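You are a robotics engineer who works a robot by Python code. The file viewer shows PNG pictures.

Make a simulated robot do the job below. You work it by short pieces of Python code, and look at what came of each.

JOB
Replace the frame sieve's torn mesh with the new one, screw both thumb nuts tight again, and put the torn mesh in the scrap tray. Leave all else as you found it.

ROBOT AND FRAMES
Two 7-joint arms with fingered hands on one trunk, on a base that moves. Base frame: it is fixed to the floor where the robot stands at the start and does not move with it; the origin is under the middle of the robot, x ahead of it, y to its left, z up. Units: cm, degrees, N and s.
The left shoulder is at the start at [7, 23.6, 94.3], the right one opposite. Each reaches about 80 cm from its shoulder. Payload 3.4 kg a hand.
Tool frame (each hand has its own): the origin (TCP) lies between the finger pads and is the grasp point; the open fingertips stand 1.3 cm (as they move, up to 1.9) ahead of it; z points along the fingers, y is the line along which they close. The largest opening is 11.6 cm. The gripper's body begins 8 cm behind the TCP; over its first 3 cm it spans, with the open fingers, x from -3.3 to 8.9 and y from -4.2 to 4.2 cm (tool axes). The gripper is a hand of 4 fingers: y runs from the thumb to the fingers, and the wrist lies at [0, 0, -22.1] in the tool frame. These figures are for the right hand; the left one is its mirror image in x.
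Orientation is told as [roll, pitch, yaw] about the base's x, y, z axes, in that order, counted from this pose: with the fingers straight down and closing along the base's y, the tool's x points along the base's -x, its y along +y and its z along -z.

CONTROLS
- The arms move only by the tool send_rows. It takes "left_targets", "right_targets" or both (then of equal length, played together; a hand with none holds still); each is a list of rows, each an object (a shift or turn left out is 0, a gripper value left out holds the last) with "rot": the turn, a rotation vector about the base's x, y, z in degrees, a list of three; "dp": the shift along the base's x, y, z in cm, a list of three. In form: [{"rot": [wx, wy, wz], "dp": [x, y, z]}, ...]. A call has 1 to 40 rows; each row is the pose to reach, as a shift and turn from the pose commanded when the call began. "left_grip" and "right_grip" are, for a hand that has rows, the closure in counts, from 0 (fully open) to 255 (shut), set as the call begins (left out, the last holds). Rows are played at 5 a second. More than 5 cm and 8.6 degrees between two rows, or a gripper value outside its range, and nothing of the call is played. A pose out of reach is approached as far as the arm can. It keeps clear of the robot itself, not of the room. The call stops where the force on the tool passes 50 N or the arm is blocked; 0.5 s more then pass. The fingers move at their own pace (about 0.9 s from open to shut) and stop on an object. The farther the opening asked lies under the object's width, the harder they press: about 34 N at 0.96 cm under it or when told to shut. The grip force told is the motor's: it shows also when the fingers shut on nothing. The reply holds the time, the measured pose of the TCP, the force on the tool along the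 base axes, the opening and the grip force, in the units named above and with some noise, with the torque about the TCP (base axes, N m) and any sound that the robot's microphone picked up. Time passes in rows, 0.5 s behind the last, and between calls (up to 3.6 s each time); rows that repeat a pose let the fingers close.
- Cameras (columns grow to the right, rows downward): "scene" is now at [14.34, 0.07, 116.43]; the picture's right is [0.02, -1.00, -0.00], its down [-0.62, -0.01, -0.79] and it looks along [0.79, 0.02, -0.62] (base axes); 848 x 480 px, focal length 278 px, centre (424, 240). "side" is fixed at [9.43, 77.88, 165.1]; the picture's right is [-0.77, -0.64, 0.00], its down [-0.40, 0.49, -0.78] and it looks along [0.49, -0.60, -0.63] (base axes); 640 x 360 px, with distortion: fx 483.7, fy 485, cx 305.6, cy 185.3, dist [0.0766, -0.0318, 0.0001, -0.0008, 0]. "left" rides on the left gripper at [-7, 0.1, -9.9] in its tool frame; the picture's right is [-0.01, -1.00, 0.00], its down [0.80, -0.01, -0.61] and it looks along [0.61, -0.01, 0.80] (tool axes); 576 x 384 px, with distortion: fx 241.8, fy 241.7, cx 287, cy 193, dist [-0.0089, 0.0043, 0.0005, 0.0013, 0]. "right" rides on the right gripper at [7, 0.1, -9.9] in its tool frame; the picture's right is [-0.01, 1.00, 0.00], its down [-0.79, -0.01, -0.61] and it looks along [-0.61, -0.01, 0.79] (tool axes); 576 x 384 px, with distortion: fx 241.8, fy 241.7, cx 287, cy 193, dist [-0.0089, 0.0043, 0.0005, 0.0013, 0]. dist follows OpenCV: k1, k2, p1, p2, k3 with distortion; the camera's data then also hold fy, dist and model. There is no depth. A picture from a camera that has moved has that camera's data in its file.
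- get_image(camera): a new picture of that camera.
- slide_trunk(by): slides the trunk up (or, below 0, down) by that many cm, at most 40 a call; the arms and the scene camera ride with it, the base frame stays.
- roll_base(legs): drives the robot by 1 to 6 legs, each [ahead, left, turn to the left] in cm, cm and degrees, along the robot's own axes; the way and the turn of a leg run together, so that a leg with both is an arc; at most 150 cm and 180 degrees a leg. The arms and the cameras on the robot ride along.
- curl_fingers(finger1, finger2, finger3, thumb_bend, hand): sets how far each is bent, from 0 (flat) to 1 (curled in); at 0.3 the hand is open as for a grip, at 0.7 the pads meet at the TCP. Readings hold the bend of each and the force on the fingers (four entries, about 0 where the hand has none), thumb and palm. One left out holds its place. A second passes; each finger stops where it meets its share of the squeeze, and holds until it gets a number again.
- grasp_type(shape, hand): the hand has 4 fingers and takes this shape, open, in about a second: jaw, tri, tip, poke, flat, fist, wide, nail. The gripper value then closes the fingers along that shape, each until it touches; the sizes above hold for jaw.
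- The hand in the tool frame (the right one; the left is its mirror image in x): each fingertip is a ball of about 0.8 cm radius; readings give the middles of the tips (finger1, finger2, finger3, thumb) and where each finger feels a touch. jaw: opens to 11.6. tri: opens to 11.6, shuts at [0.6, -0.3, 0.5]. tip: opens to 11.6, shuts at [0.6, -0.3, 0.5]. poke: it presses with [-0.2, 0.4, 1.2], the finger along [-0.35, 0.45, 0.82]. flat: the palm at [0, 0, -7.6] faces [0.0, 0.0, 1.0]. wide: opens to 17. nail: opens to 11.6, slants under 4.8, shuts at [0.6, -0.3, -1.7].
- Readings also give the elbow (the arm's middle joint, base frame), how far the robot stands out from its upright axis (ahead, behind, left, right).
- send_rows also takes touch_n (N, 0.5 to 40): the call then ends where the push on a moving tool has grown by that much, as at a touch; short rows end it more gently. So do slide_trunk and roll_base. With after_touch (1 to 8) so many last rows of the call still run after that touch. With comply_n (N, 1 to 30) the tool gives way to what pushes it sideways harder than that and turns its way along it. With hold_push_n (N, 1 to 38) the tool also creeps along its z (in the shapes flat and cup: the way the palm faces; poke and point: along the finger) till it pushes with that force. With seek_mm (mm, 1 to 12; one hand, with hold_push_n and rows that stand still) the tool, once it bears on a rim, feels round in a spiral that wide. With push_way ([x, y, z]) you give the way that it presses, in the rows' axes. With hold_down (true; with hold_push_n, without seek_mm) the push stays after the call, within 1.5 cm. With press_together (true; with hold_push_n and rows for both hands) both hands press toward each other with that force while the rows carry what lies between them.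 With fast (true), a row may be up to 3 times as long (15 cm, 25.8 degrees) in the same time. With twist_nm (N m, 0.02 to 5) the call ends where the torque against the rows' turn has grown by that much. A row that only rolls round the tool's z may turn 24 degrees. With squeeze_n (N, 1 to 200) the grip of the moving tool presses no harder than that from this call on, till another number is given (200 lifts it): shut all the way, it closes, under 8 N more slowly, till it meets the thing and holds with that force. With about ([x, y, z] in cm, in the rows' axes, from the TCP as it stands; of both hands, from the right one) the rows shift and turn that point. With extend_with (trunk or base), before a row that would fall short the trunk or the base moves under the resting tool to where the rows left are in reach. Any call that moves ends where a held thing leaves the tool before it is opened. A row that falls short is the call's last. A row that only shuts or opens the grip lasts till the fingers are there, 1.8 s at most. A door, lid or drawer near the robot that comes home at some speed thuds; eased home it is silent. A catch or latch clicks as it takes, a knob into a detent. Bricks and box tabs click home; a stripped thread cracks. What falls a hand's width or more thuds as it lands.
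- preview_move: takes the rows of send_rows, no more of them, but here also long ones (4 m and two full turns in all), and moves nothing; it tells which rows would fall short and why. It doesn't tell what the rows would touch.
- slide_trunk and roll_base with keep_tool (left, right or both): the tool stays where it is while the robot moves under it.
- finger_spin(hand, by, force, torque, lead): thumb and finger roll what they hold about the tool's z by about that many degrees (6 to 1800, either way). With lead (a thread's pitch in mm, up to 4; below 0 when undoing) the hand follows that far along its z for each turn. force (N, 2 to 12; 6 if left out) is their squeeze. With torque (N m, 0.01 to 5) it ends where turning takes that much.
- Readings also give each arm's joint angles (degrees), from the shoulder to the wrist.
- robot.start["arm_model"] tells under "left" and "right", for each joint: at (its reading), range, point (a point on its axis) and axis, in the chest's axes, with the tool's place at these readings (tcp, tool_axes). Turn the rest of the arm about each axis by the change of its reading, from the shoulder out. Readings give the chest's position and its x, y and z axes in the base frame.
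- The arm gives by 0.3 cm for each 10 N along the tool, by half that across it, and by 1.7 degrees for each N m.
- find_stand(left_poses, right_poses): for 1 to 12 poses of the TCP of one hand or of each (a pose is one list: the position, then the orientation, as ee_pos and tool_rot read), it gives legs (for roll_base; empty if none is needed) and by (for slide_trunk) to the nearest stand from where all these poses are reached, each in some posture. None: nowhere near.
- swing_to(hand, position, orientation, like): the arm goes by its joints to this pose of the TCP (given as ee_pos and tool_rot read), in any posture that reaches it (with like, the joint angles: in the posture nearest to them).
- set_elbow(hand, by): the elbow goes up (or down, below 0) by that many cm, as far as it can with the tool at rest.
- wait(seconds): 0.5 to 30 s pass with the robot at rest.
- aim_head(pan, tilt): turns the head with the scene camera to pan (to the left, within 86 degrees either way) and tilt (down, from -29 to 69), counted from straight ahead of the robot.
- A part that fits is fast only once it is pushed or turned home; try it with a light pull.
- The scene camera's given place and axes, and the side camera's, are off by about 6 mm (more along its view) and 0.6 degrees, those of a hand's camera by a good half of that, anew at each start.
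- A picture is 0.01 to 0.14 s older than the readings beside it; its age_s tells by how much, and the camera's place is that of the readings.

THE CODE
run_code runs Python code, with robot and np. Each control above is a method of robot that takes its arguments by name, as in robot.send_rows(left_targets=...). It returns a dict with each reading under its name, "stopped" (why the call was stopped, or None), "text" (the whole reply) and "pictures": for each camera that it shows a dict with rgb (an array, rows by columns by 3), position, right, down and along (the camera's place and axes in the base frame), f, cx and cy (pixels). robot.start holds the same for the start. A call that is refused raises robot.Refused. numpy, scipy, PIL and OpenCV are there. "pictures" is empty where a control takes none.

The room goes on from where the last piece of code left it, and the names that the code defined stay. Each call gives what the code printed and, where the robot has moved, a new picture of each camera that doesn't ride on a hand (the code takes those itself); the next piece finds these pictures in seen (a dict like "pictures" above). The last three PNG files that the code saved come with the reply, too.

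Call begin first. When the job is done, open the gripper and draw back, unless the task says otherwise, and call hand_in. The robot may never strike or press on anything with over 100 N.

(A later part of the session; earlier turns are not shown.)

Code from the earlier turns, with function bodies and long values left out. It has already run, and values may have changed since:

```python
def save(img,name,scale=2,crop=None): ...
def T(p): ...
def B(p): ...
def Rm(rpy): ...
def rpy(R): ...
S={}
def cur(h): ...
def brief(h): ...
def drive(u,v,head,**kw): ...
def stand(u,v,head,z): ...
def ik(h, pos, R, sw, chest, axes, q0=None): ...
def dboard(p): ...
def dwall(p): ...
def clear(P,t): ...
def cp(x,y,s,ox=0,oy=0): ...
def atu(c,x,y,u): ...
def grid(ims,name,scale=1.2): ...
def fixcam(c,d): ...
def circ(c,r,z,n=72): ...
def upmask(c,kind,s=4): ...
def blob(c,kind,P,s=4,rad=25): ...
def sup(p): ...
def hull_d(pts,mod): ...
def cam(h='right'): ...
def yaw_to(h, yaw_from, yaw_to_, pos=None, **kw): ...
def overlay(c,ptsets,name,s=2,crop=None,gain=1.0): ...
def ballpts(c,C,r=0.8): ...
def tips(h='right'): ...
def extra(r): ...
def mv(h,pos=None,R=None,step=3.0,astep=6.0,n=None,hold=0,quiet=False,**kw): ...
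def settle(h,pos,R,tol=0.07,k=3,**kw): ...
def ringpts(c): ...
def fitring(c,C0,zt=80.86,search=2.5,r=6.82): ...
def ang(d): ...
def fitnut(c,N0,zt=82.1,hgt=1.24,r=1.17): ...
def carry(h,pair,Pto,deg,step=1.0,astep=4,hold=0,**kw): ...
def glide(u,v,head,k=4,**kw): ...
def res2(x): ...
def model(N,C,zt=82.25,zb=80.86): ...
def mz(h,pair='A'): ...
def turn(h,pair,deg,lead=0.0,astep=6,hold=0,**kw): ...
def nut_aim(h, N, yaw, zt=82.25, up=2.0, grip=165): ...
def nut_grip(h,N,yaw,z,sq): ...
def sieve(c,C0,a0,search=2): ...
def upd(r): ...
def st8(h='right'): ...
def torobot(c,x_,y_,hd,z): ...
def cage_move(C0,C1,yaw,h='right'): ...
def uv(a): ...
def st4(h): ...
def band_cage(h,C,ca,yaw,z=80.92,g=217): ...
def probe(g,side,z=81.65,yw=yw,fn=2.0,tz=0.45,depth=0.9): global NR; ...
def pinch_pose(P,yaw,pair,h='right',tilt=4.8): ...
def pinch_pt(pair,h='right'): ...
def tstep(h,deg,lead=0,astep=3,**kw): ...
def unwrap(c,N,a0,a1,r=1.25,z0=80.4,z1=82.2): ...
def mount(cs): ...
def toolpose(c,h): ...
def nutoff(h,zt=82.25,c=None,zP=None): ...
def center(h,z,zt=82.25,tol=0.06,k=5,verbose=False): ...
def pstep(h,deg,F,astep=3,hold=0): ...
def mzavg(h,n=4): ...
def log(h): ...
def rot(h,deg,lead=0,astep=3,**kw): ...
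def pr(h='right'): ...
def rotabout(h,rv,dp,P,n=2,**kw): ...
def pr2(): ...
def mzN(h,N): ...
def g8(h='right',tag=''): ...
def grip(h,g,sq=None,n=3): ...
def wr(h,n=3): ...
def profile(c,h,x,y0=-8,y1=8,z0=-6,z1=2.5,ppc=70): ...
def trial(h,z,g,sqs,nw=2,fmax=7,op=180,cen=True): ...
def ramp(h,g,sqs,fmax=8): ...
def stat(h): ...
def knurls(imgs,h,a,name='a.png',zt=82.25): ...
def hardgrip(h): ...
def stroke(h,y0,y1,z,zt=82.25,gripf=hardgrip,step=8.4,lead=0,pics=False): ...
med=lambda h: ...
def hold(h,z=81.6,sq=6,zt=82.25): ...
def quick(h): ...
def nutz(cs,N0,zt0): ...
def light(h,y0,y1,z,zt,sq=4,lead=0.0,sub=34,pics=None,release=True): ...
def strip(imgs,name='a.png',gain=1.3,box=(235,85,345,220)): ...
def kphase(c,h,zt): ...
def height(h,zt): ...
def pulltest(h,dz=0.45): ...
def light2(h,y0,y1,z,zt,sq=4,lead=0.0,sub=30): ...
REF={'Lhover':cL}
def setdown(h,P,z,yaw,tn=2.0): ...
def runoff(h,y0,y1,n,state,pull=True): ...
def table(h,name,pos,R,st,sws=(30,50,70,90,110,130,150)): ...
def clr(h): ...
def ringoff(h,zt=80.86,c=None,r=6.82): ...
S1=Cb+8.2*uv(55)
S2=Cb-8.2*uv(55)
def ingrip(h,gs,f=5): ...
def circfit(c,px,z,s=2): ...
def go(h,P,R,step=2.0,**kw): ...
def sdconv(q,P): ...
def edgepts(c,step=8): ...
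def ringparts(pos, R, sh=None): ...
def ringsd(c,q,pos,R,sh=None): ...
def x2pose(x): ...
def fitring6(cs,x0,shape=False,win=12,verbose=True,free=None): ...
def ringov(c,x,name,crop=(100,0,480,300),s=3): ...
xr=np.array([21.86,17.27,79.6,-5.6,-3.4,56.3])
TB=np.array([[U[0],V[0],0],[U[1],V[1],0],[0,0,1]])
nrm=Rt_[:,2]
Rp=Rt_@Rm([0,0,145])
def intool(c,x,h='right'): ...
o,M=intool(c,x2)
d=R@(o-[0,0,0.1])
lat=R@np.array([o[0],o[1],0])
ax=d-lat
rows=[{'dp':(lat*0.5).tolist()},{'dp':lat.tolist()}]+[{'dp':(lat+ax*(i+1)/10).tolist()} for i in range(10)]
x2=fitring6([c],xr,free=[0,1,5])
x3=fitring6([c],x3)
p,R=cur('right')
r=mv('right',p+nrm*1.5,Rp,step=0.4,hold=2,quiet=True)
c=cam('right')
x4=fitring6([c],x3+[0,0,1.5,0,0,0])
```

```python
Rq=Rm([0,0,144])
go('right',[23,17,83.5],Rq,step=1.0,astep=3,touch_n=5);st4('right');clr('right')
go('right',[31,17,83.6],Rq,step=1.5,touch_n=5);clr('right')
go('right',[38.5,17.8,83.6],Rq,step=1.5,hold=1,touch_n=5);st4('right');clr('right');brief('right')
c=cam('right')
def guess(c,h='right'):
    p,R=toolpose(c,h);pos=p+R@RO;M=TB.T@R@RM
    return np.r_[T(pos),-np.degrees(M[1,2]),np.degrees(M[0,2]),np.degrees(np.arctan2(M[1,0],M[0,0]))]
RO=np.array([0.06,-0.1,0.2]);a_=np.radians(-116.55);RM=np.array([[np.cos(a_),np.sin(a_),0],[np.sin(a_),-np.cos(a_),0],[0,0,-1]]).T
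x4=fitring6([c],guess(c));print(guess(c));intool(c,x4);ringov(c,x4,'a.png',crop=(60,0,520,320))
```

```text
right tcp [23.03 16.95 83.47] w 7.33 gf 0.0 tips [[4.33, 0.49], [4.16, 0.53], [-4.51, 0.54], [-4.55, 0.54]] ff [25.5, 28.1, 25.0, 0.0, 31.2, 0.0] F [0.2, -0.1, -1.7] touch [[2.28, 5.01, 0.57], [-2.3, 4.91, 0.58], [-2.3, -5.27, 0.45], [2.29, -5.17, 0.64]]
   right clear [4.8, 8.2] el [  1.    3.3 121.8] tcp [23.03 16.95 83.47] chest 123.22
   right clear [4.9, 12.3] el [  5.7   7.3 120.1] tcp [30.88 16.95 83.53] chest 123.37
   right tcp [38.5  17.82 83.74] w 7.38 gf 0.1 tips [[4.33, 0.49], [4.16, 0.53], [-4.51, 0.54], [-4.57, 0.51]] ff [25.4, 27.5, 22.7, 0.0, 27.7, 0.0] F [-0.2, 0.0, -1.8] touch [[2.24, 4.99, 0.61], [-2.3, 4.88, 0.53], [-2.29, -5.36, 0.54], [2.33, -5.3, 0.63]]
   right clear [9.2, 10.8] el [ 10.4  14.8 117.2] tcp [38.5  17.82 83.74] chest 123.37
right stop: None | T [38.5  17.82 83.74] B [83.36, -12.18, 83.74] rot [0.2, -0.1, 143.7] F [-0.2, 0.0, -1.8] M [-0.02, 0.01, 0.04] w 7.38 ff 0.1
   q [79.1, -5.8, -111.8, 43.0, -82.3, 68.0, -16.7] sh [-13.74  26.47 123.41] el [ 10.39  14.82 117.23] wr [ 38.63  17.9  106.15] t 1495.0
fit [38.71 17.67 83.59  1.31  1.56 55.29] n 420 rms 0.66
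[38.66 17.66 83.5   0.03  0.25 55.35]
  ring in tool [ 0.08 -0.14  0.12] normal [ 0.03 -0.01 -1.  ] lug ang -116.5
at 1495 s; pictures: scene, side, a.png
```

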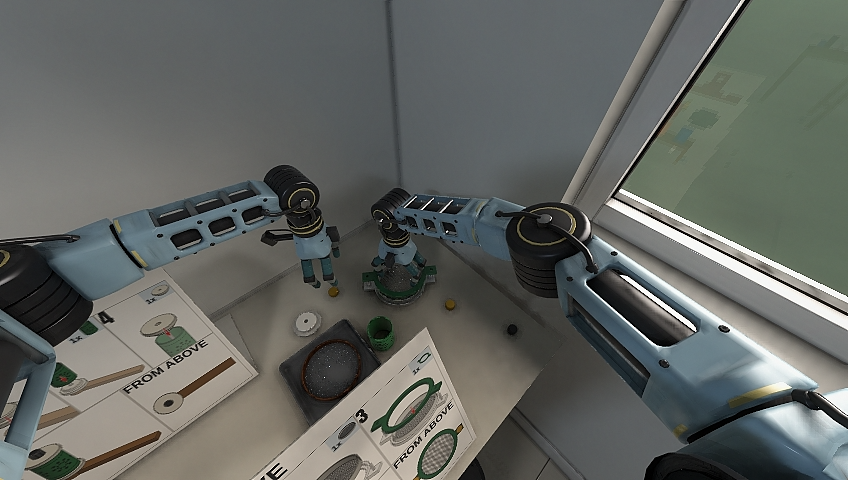

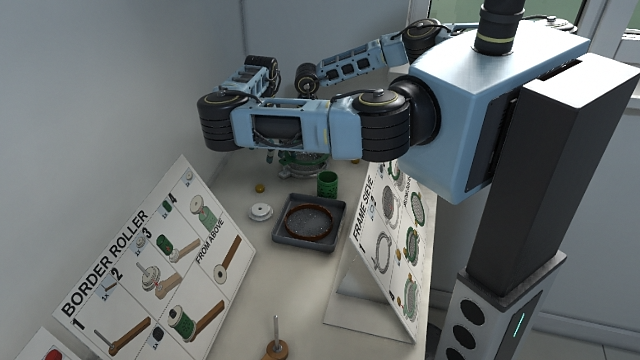

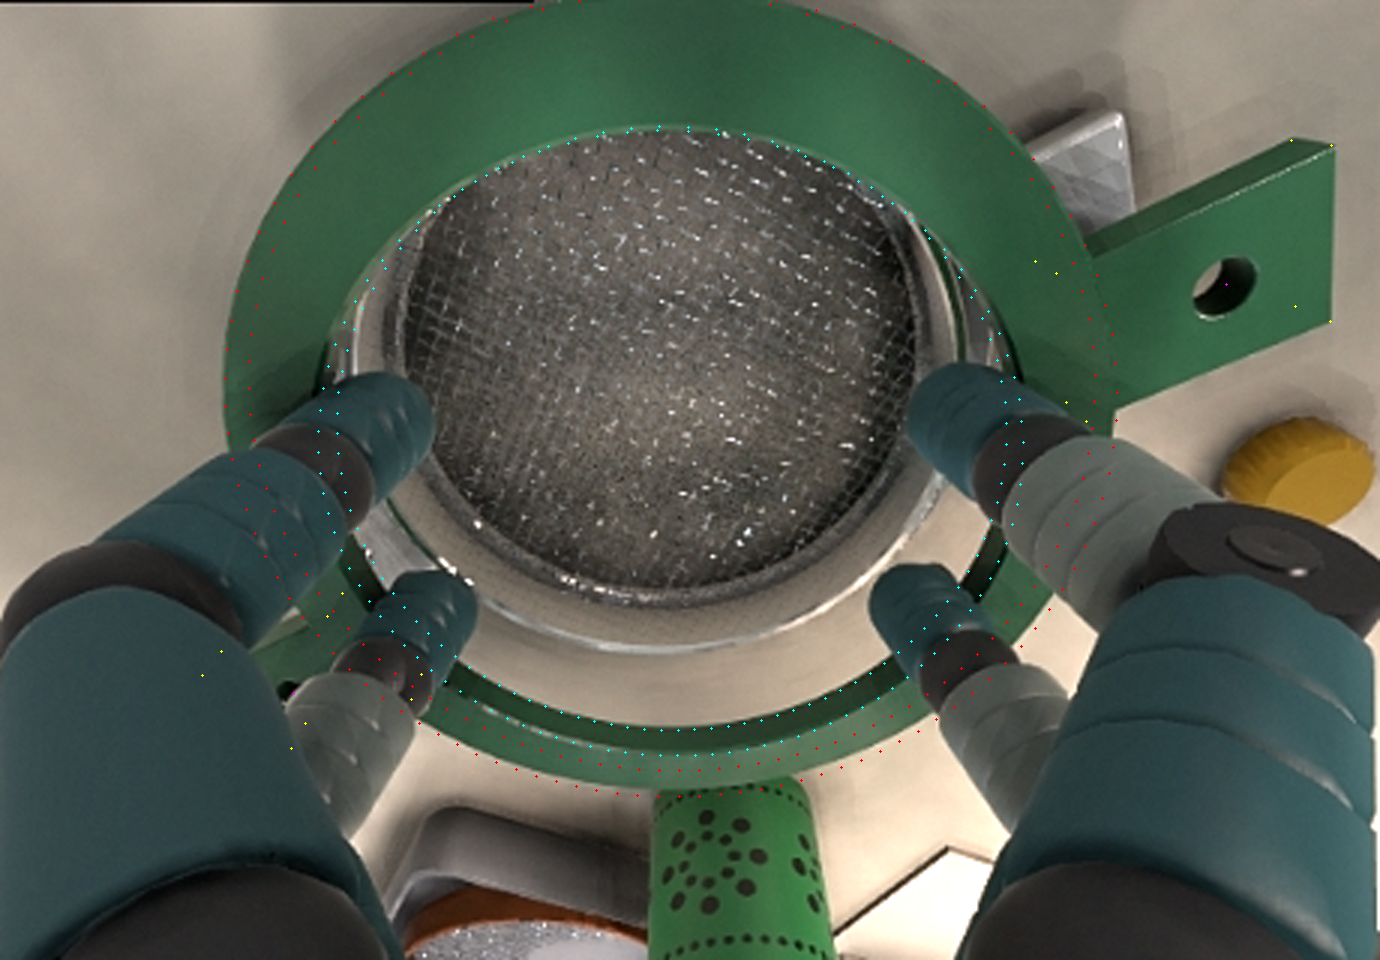

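```python
glide(-5.2,50.8,-8.1,k=3,keep_tool='both');st4('right');clr('right');clr('left');brief('right')
c=cam('right');save(np.clip(c['rgb']*1.3,0,255).astype(np.uint8),'a.png',3,crop=(60,0,520,320))
cl=cam('left');save(np.clip(cl['rgb']*1.3,0,255).astype(np.uint8),'b.png',2)
```

```text
base [-5.22 50.09] -10.9 None R el [ 10.28  14.22 117.46] tcp [38.52 17.7  83.69] L el [ 41.22  62.25 119.19] tcp [45.94 32.3  92.04]
base [-5.1 50.4] -9.7 None R el [ 10.35  13.65 117.61] tcp [38.49 17.67 83.71] L el [ 40.87  62.23 118.86] tcp [45.99 32.26 92.  ]
base [-5.18 50.86] -8.3 None R el [ 10.56  12.88 117.97] tcp [38.57 17.73 83.65] L el [ 40.07  61.93 118.88] tcp [46.   32.22 92.13]
   right tcp [38.57 17.73 83.65] w 7.32 gf 0.1 tips [[4.18, 0.55], [4.16, 0.53], [-4.51, 0.54], [-4.42, 0.48]] ff [25.4, 27.9, 23.4, 0.0, 28.9, 0.0] F [-0.1, 0.6, -0.6] touch [[2.36, 5.04, 0.66], [-2.43, 4.89, 0.64], [-2.32, -5.37, 0.42], [2.25, -5.33, 0.57]]
   right clear [7.4, 11.9] el [ 11.   13.1 117.8] tcp [38.57 17.73 83.65] chest 123.26
   left clear [29.2, 11.4] el [ 40.5  62.1 118.8] tcp [46.   32.22 92.13] chest 123.26
right stop: None | T [38.57 17.73 83.65] B [83.46, -12.23, 83.65] rot [0.3, -0.4, 144.2] F [-0.1, 0.6, -0.6] M [0.01, 0.04, 0.0] w 7.32 ff 0.1
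   q [80.9, 4.2, -112.3, 52.3, -82.8, 66.6, -13.8] sh [-11.96  27.2  123.3 ] el [ 10.98  13.05 117.84] wr [ 38.64  17.73 105.91] t 1498.9
at 1500 s; pictures: scene, side, a.png, b.png
```

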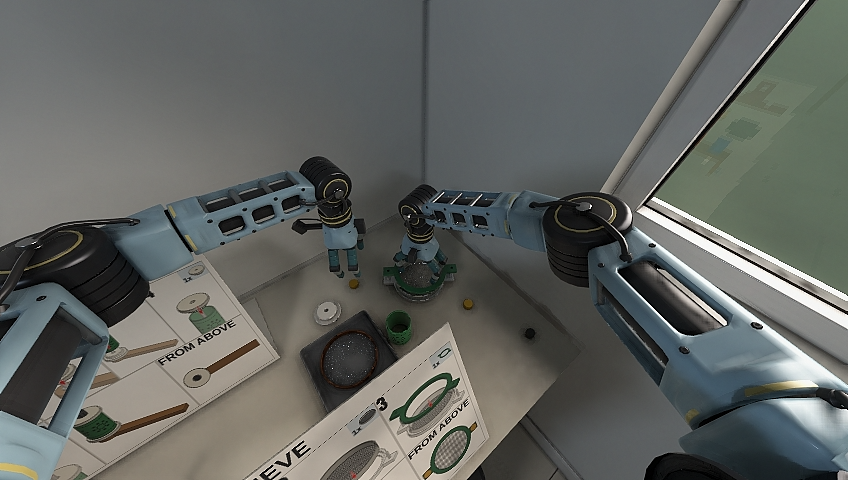

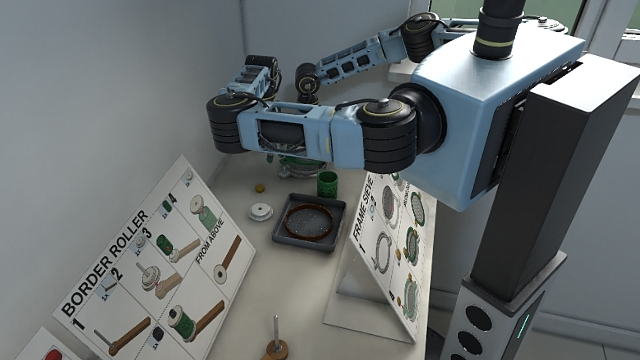

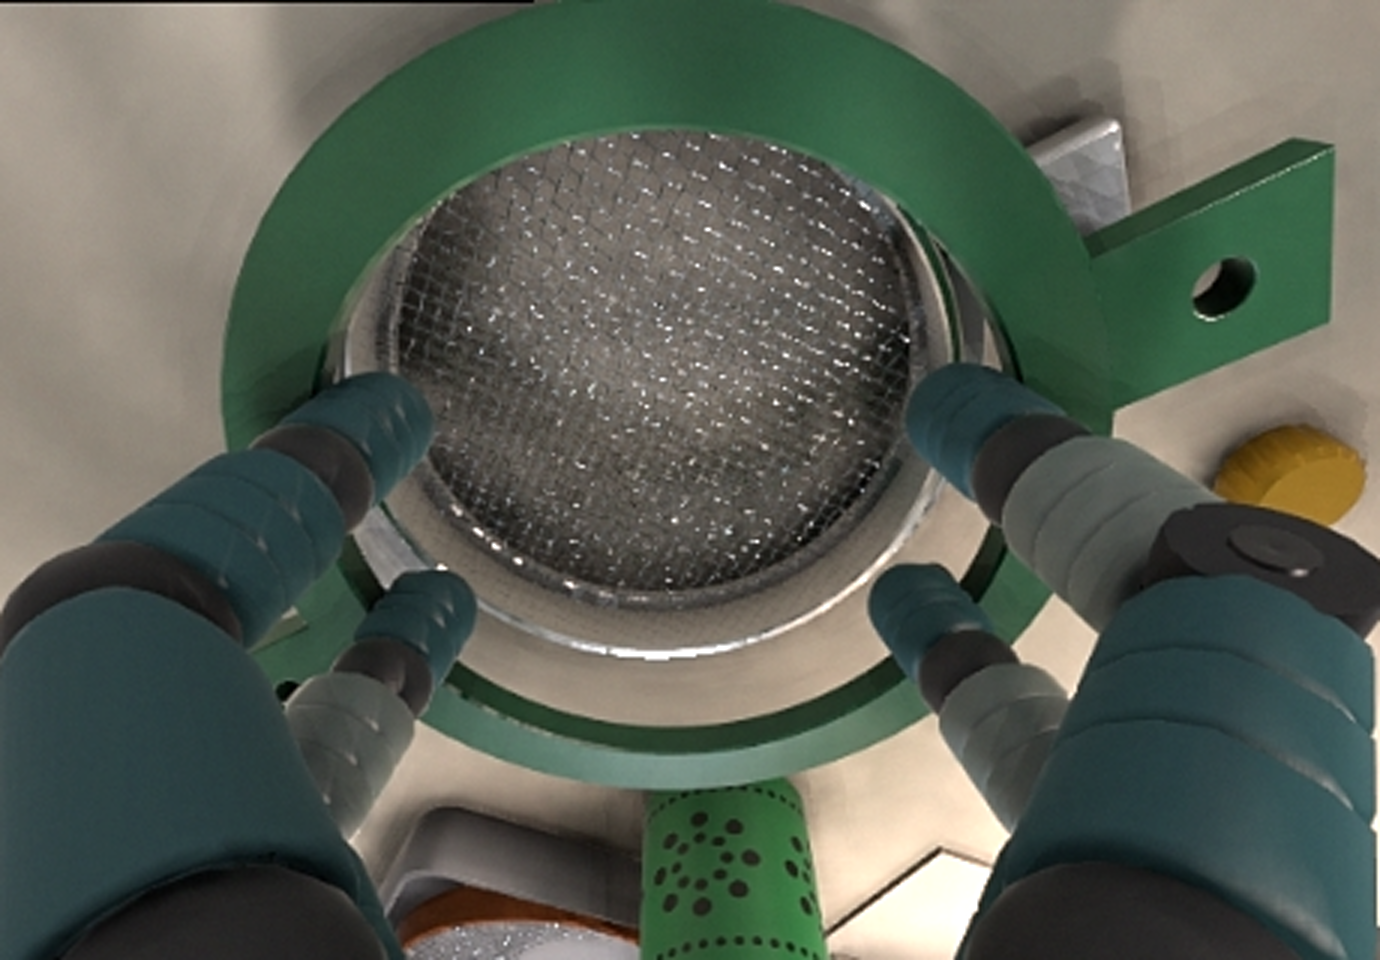

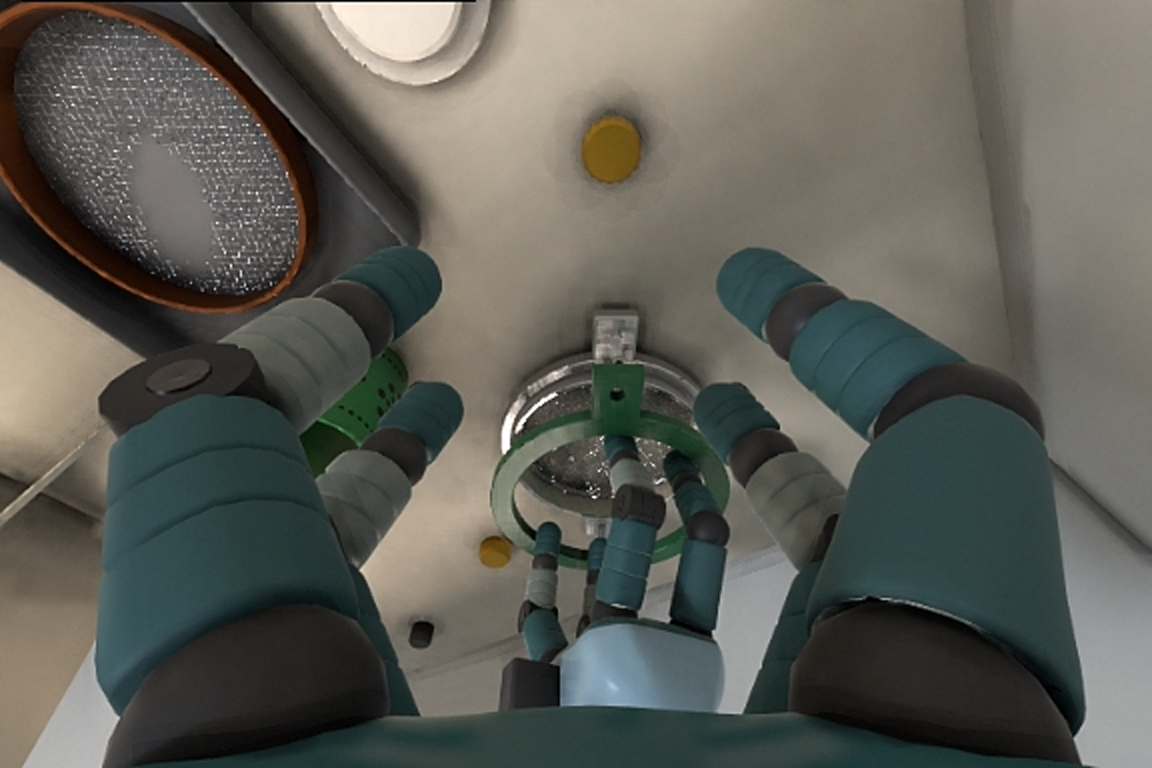

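```python
print(S1,S2)
def framepts(C,a):
    e=np.array([np.cos(np.radians(a)),np.sin(np.radians(a))]);n=np.array([-e[1],e[0]]);C=np.array(C)
    st=[B([*(C+s*8.25*e),z]) for s in(1,-1) for z in np.linspace(79.0,81.45,6)]
    lug=[B([*(C+s*r*e+w*n),z]) for s in(1,-1) for r in(7.5,8.5,9.46) for w in(-1.15,1.15) for z in(78.1,79.0)]
    return [circ(C,6.22,80.13,90),np.array(st),np.array(lug)]
Cf=np.array([38.95,17.95]);af=55.3
overlay(c,framepts(Cf,af),'a.png',s=4,crop=(150,10,480,270),gain=1.3)
pos,Rg=x2pose(guess(c));pp=ringparts(pos,Rg);holes=np.array([[8.25,0,0],[-8.25,0,0]])@Rg.T+pos;print([T(h_) for h_ in holes])
overlay(cl,framepts(Cf,af)+[holes,np.vstack(pp[3:])],'b.png',s=8,crop=(235,140,375,290),gain=1.3)
overlay(REF['mesh_seated'][0],framepts(Cf,af),'c.png',s=4,crop=(140,0,440,290),gain=1.3)
```

```text
[43.65 24.7 ] [34.25 11.26]
[array([43.31, 24.52, 83.46]), array([34.02, 10.88, 83.49])]
at 1500 s; pictures: a.png, b.png, c.png
```

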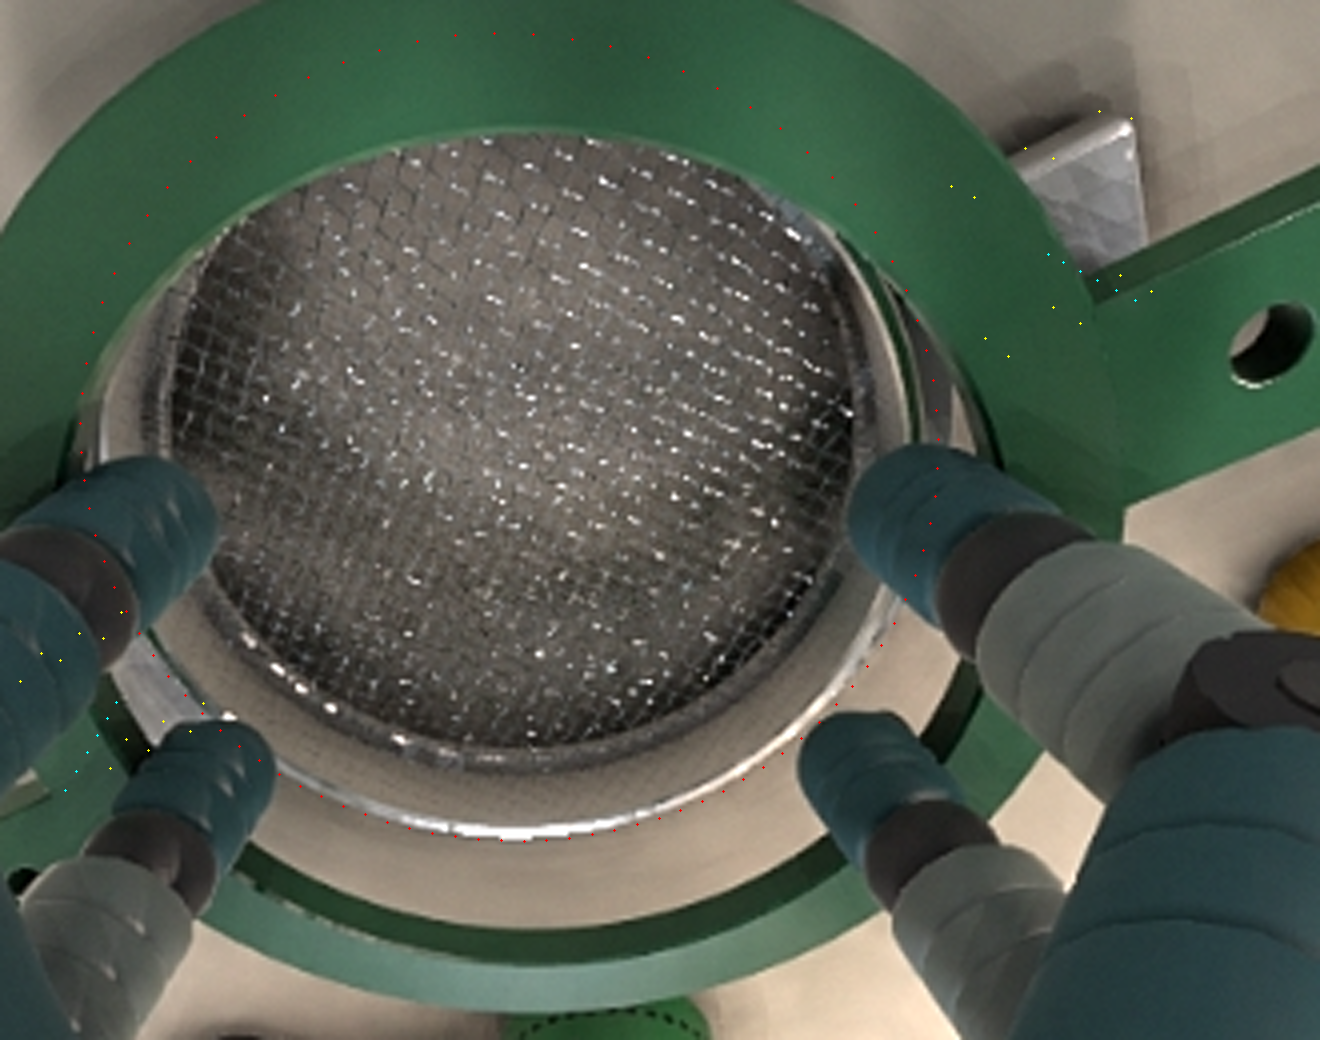

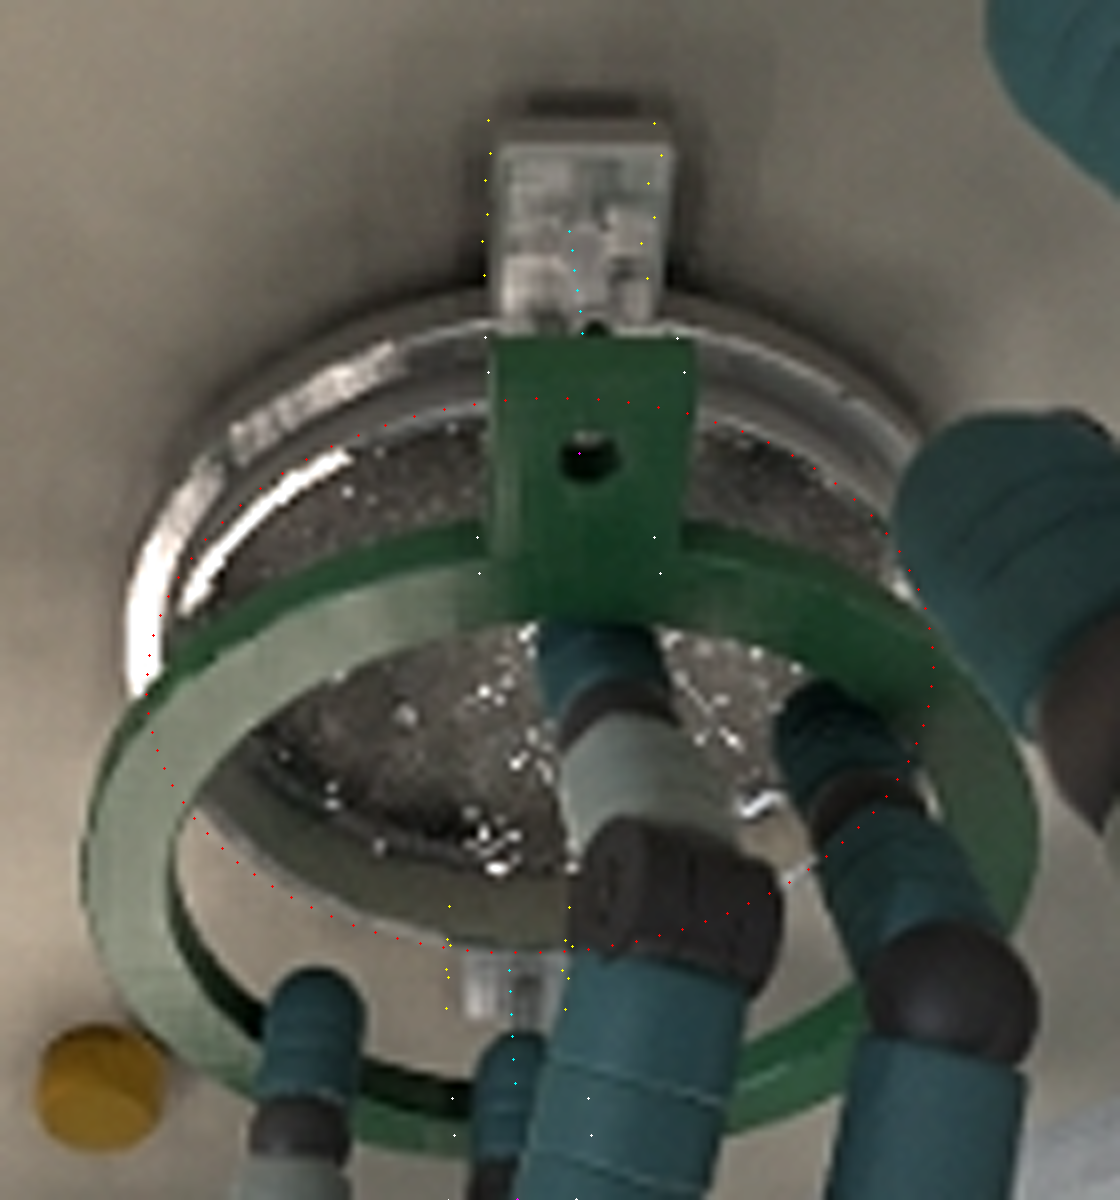

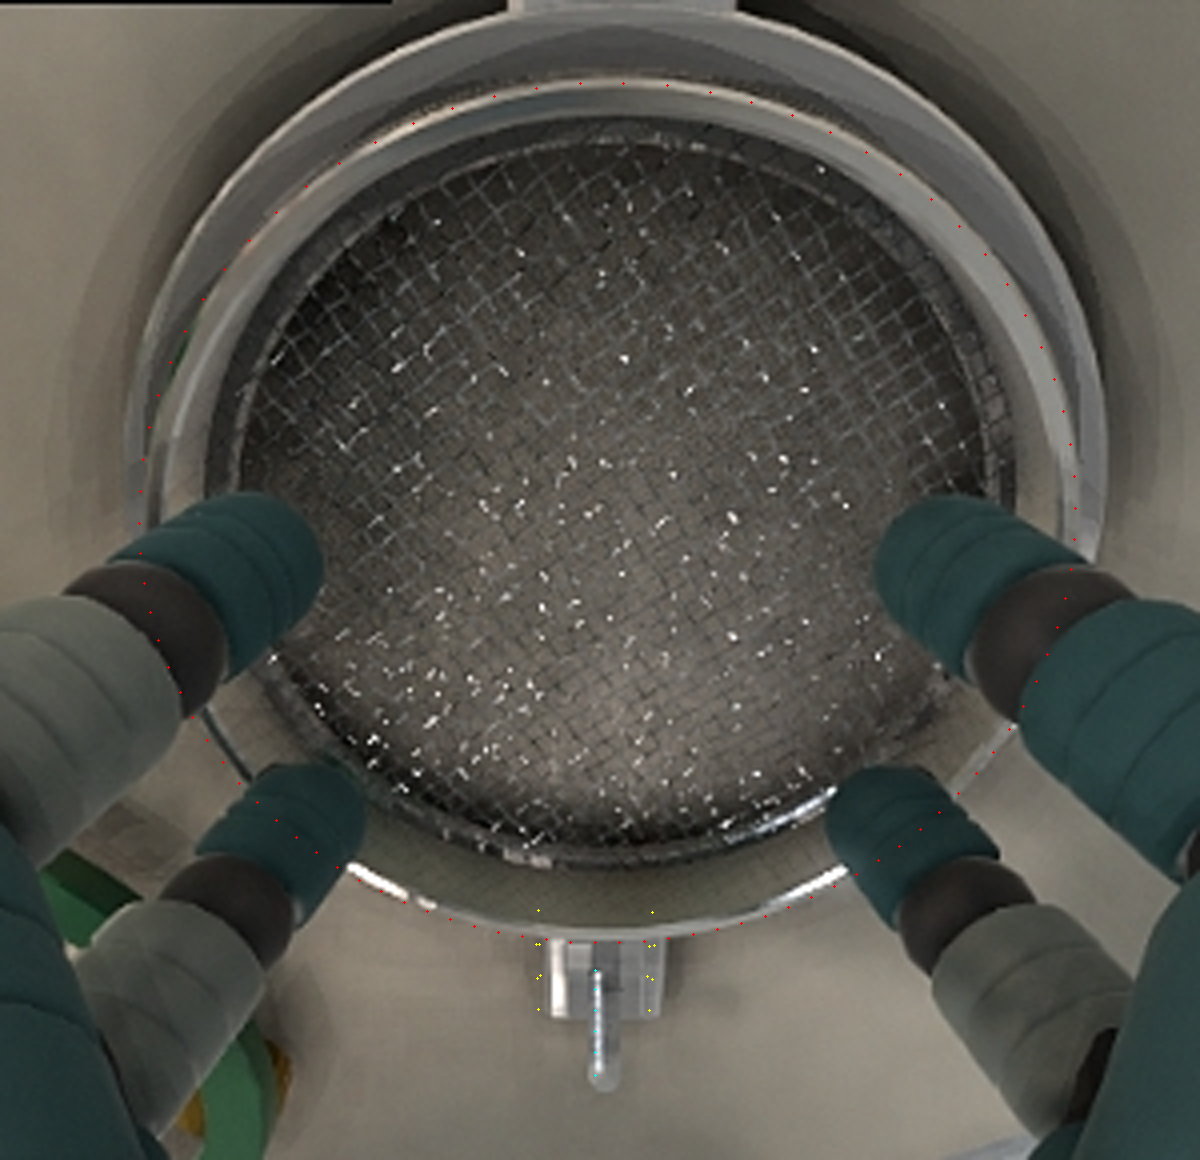

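```python
def ringnow(h='right',k=3):
    g=[guess(cam(h)) for i in range(k)];return np.mean(g,0)
def ringto(C,z,a,k=3,tol=0.06,**kw):
    for i in range(k):
        g=ringnow();d=np.r_[np.array(C)-g[:2],z-g[2]];rv=np.array([-g[3],-g[4],a-g[5]]);print(' ring',g.round(2),'err',d.round(2),rv.round(1))
        if np.linalg.norm(d)<tol*1.3 and np.linalg.norm(rv)<0.4: break
        n=max(1,int(np.ceil(np.linalg.norm(d)/0.4)));rows=[{'dp':(TB@d*(j+1)/n).tolist(),'rot':(TB@rv*(j+1)/n).tolist()} for j in range(n)]
        r=upd(robot.send_rows(right_targets=rows+[rows[-1]],**kw));extra(r)
        if r['stopped']: break
ringto(Cf,82.5,af,k=4,touch_n=3)
c=cam('right');cl=cam('left');st4('right')
g=guess(c);print(g);pos,Rg=x2pose(g);pp=ringparts(pos,Rg);holes=np.array([[8.25,0,0],[-8.25,0,0]])@Rg.T+pos
overlay(c,framepts(Cf,af)+[holes,np.vstack(pp[3:])],'a.png',s=4,crop=(150,10,520,270),gain=1.3)
overlay(cl,framepts(Cf,af)+[holes,np.vstack(pp[3:])],'b.png',s=8,crop=(235,140,375,290),gain=1.3)
```

```text
ring [38.67 17.7  83.46  0.28  0.56 55.75] err [ 0.28  0.25 -0.96] [-0.3 -0.6 -0.5]
 ring [38.93 17.96 82.61 -0.07  0.1  55.24] err [ 0.02 -0.01 -0.11] [ 0.1 -0.1  0.1]
 ring [39.01 17.83 82.37 -0.02  0.21 55.27] err [-0.06  0.12  0.13] [ 0.  -0.2  0. ]
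 ring [38.88 17.85 82.47  0.07 -0.55 55.24] err [0.07 0.1  0.03] [-0.1  0.5  0.1]
   right tcp [38.89 18.13 82.8 ] w 7.32 gf 0.2 tips [[4.18, 0.55], [4.16, 0.53], [-4.51, 0.54], [-4.42, 0.48]] ff [25.4, 28.1, 24.1, 0.0, 30.4, 0.0] F [-0.2, 0.0, -0.6] touch [[2.27, 4.99, 0.69], [-2.33, 4.87, 0.63], [-2.38, -5.26, 0.46], [2.25, -5.35, 0.57]]
[39.   18.21 82.58 -0.03  0.3  55.25]
at 1507 s; pictures: scene, side, a.png, b.png
```

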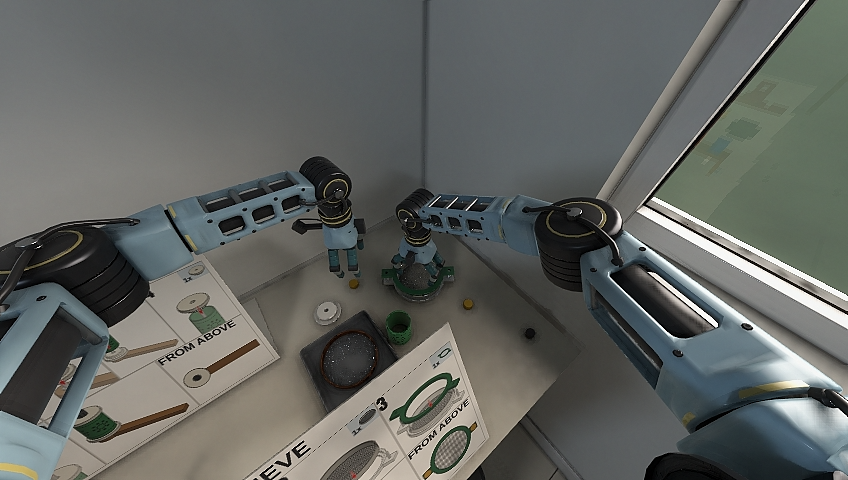

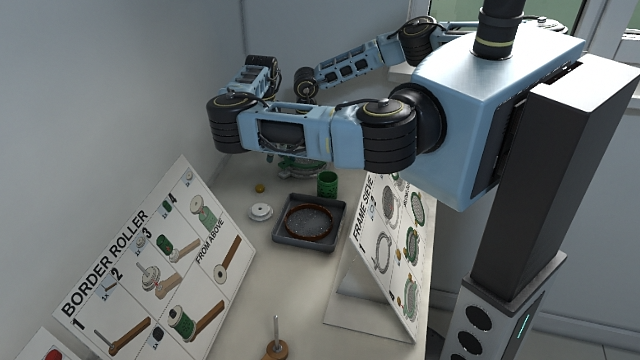

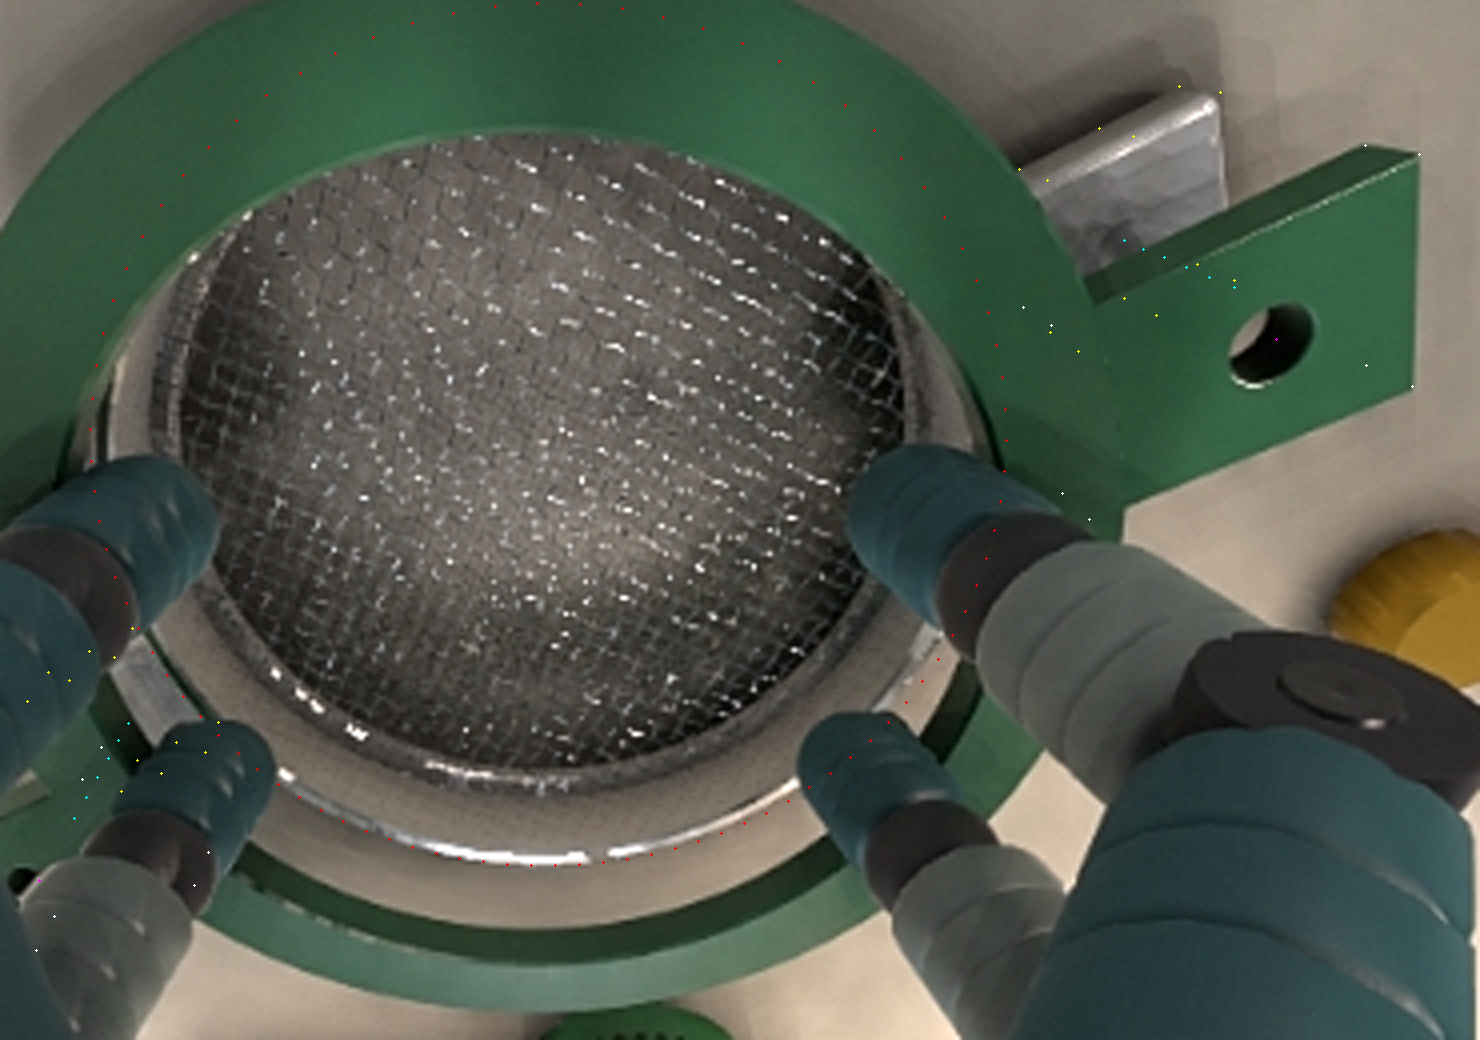

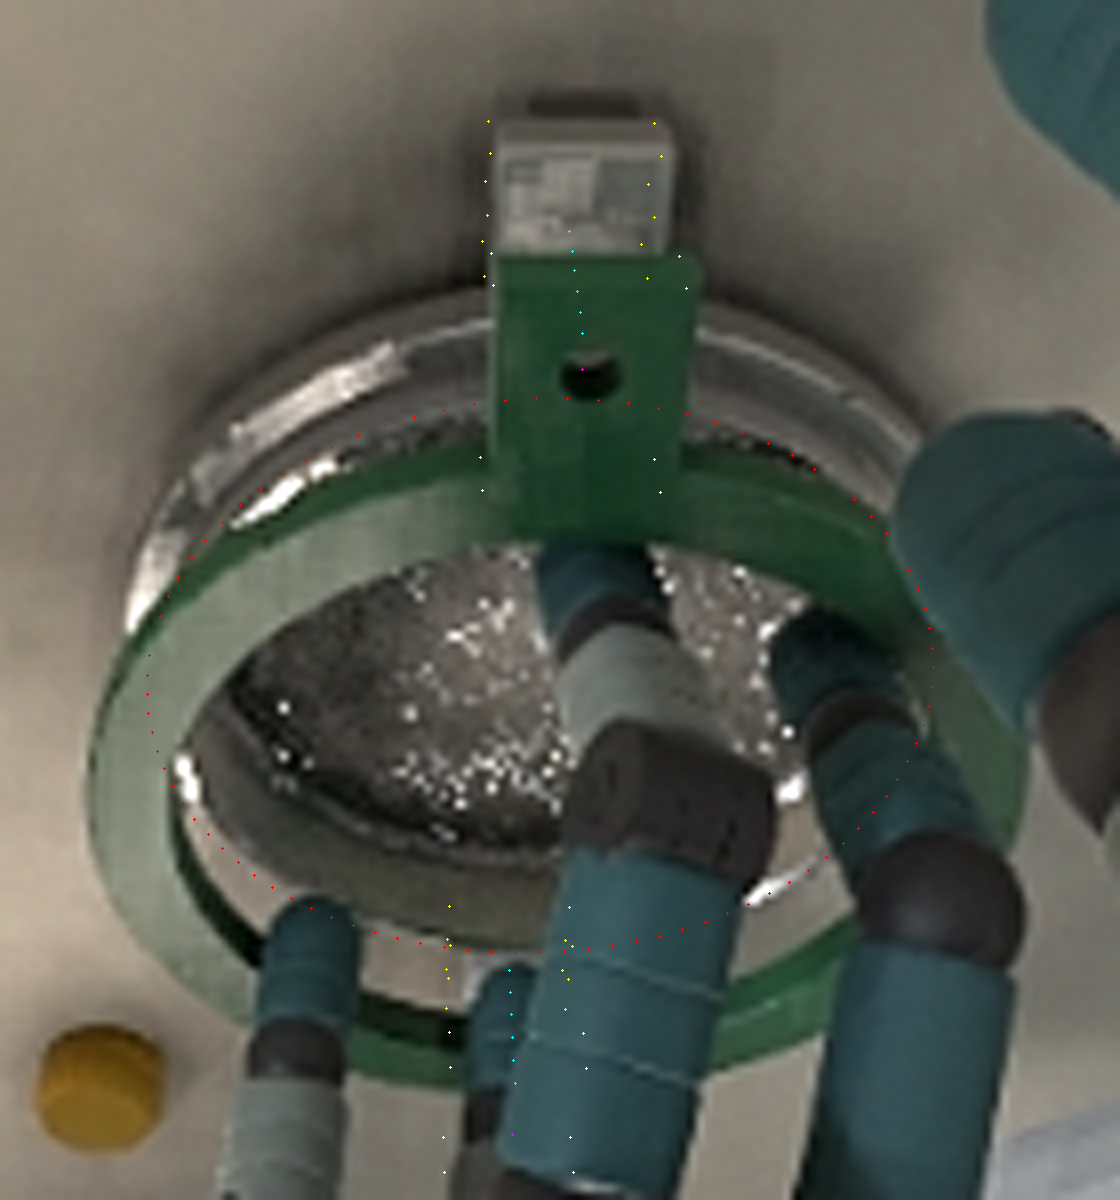

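```python
d=TB@np.array([0.05,-0.15,0])
upd(robot.send_rows(right_targets=[{'dp':d.tolist()}]*3))
c0=cam('right');print(guess(c0),T(S['right_ee_pos']))
r=upd(robot.send_rows(right_targets=[{'dp':[0,0,-0.1*(i+1)]} for i in range(11)],touch_n=2.0));extra(r)
upd(robot.wait(seconds=0.5));st4('right');print(S['right_mean force'],S['right_wrist_torque'])
c=cam('right');cl=cam('left')
g=guess(c);print(g);pos,Rg=x2pose(g);pp=ringparts(pos,Rg);holes=np.array([[8.25,0,0],[-8.25,0,0]])@Rg.T+pos
overlay(c,framepts(Cf,af)+[holes,np.vstack(pp[3:])],'a.png',s=4,crop=(150,10,520,270),gain=1.3)
overlay(cl,framepts(Cf,af)+[holes,np.vstack(pp[3:])],'b.png',s=8,crop=(235,140,375,290),gain=1.3)
```

```text
[39.04 17.99 82.64  0.01  0.28 55.2 ] [38.93 17.98 82.73]
   right tcp [38.86 17.96 81.73] w 7.32 gf 0.0 tips [[4.25, 0.42], [4.16, 0.53], [-4.51, 0.54], [-4.42, 0.48]] ff [25.4, 28.0, 24.0, 0.0, 30.3, 0.1] F [1.3, -0.2, -1.5] touch [[2.2, 4.98, 0.6], [-2.37, 4.97, 0.58], [-2.29, -5.25, 0.46], [2.35, -5.3, 0.67]]
[0.05, -0.15, -0.97] [-0.01, 0.01, -0.02]
[39.   17.93 81.37 -0.02  0.35 55.26]
at 1513 s; pictures: scene, side, a.png, b.png
```

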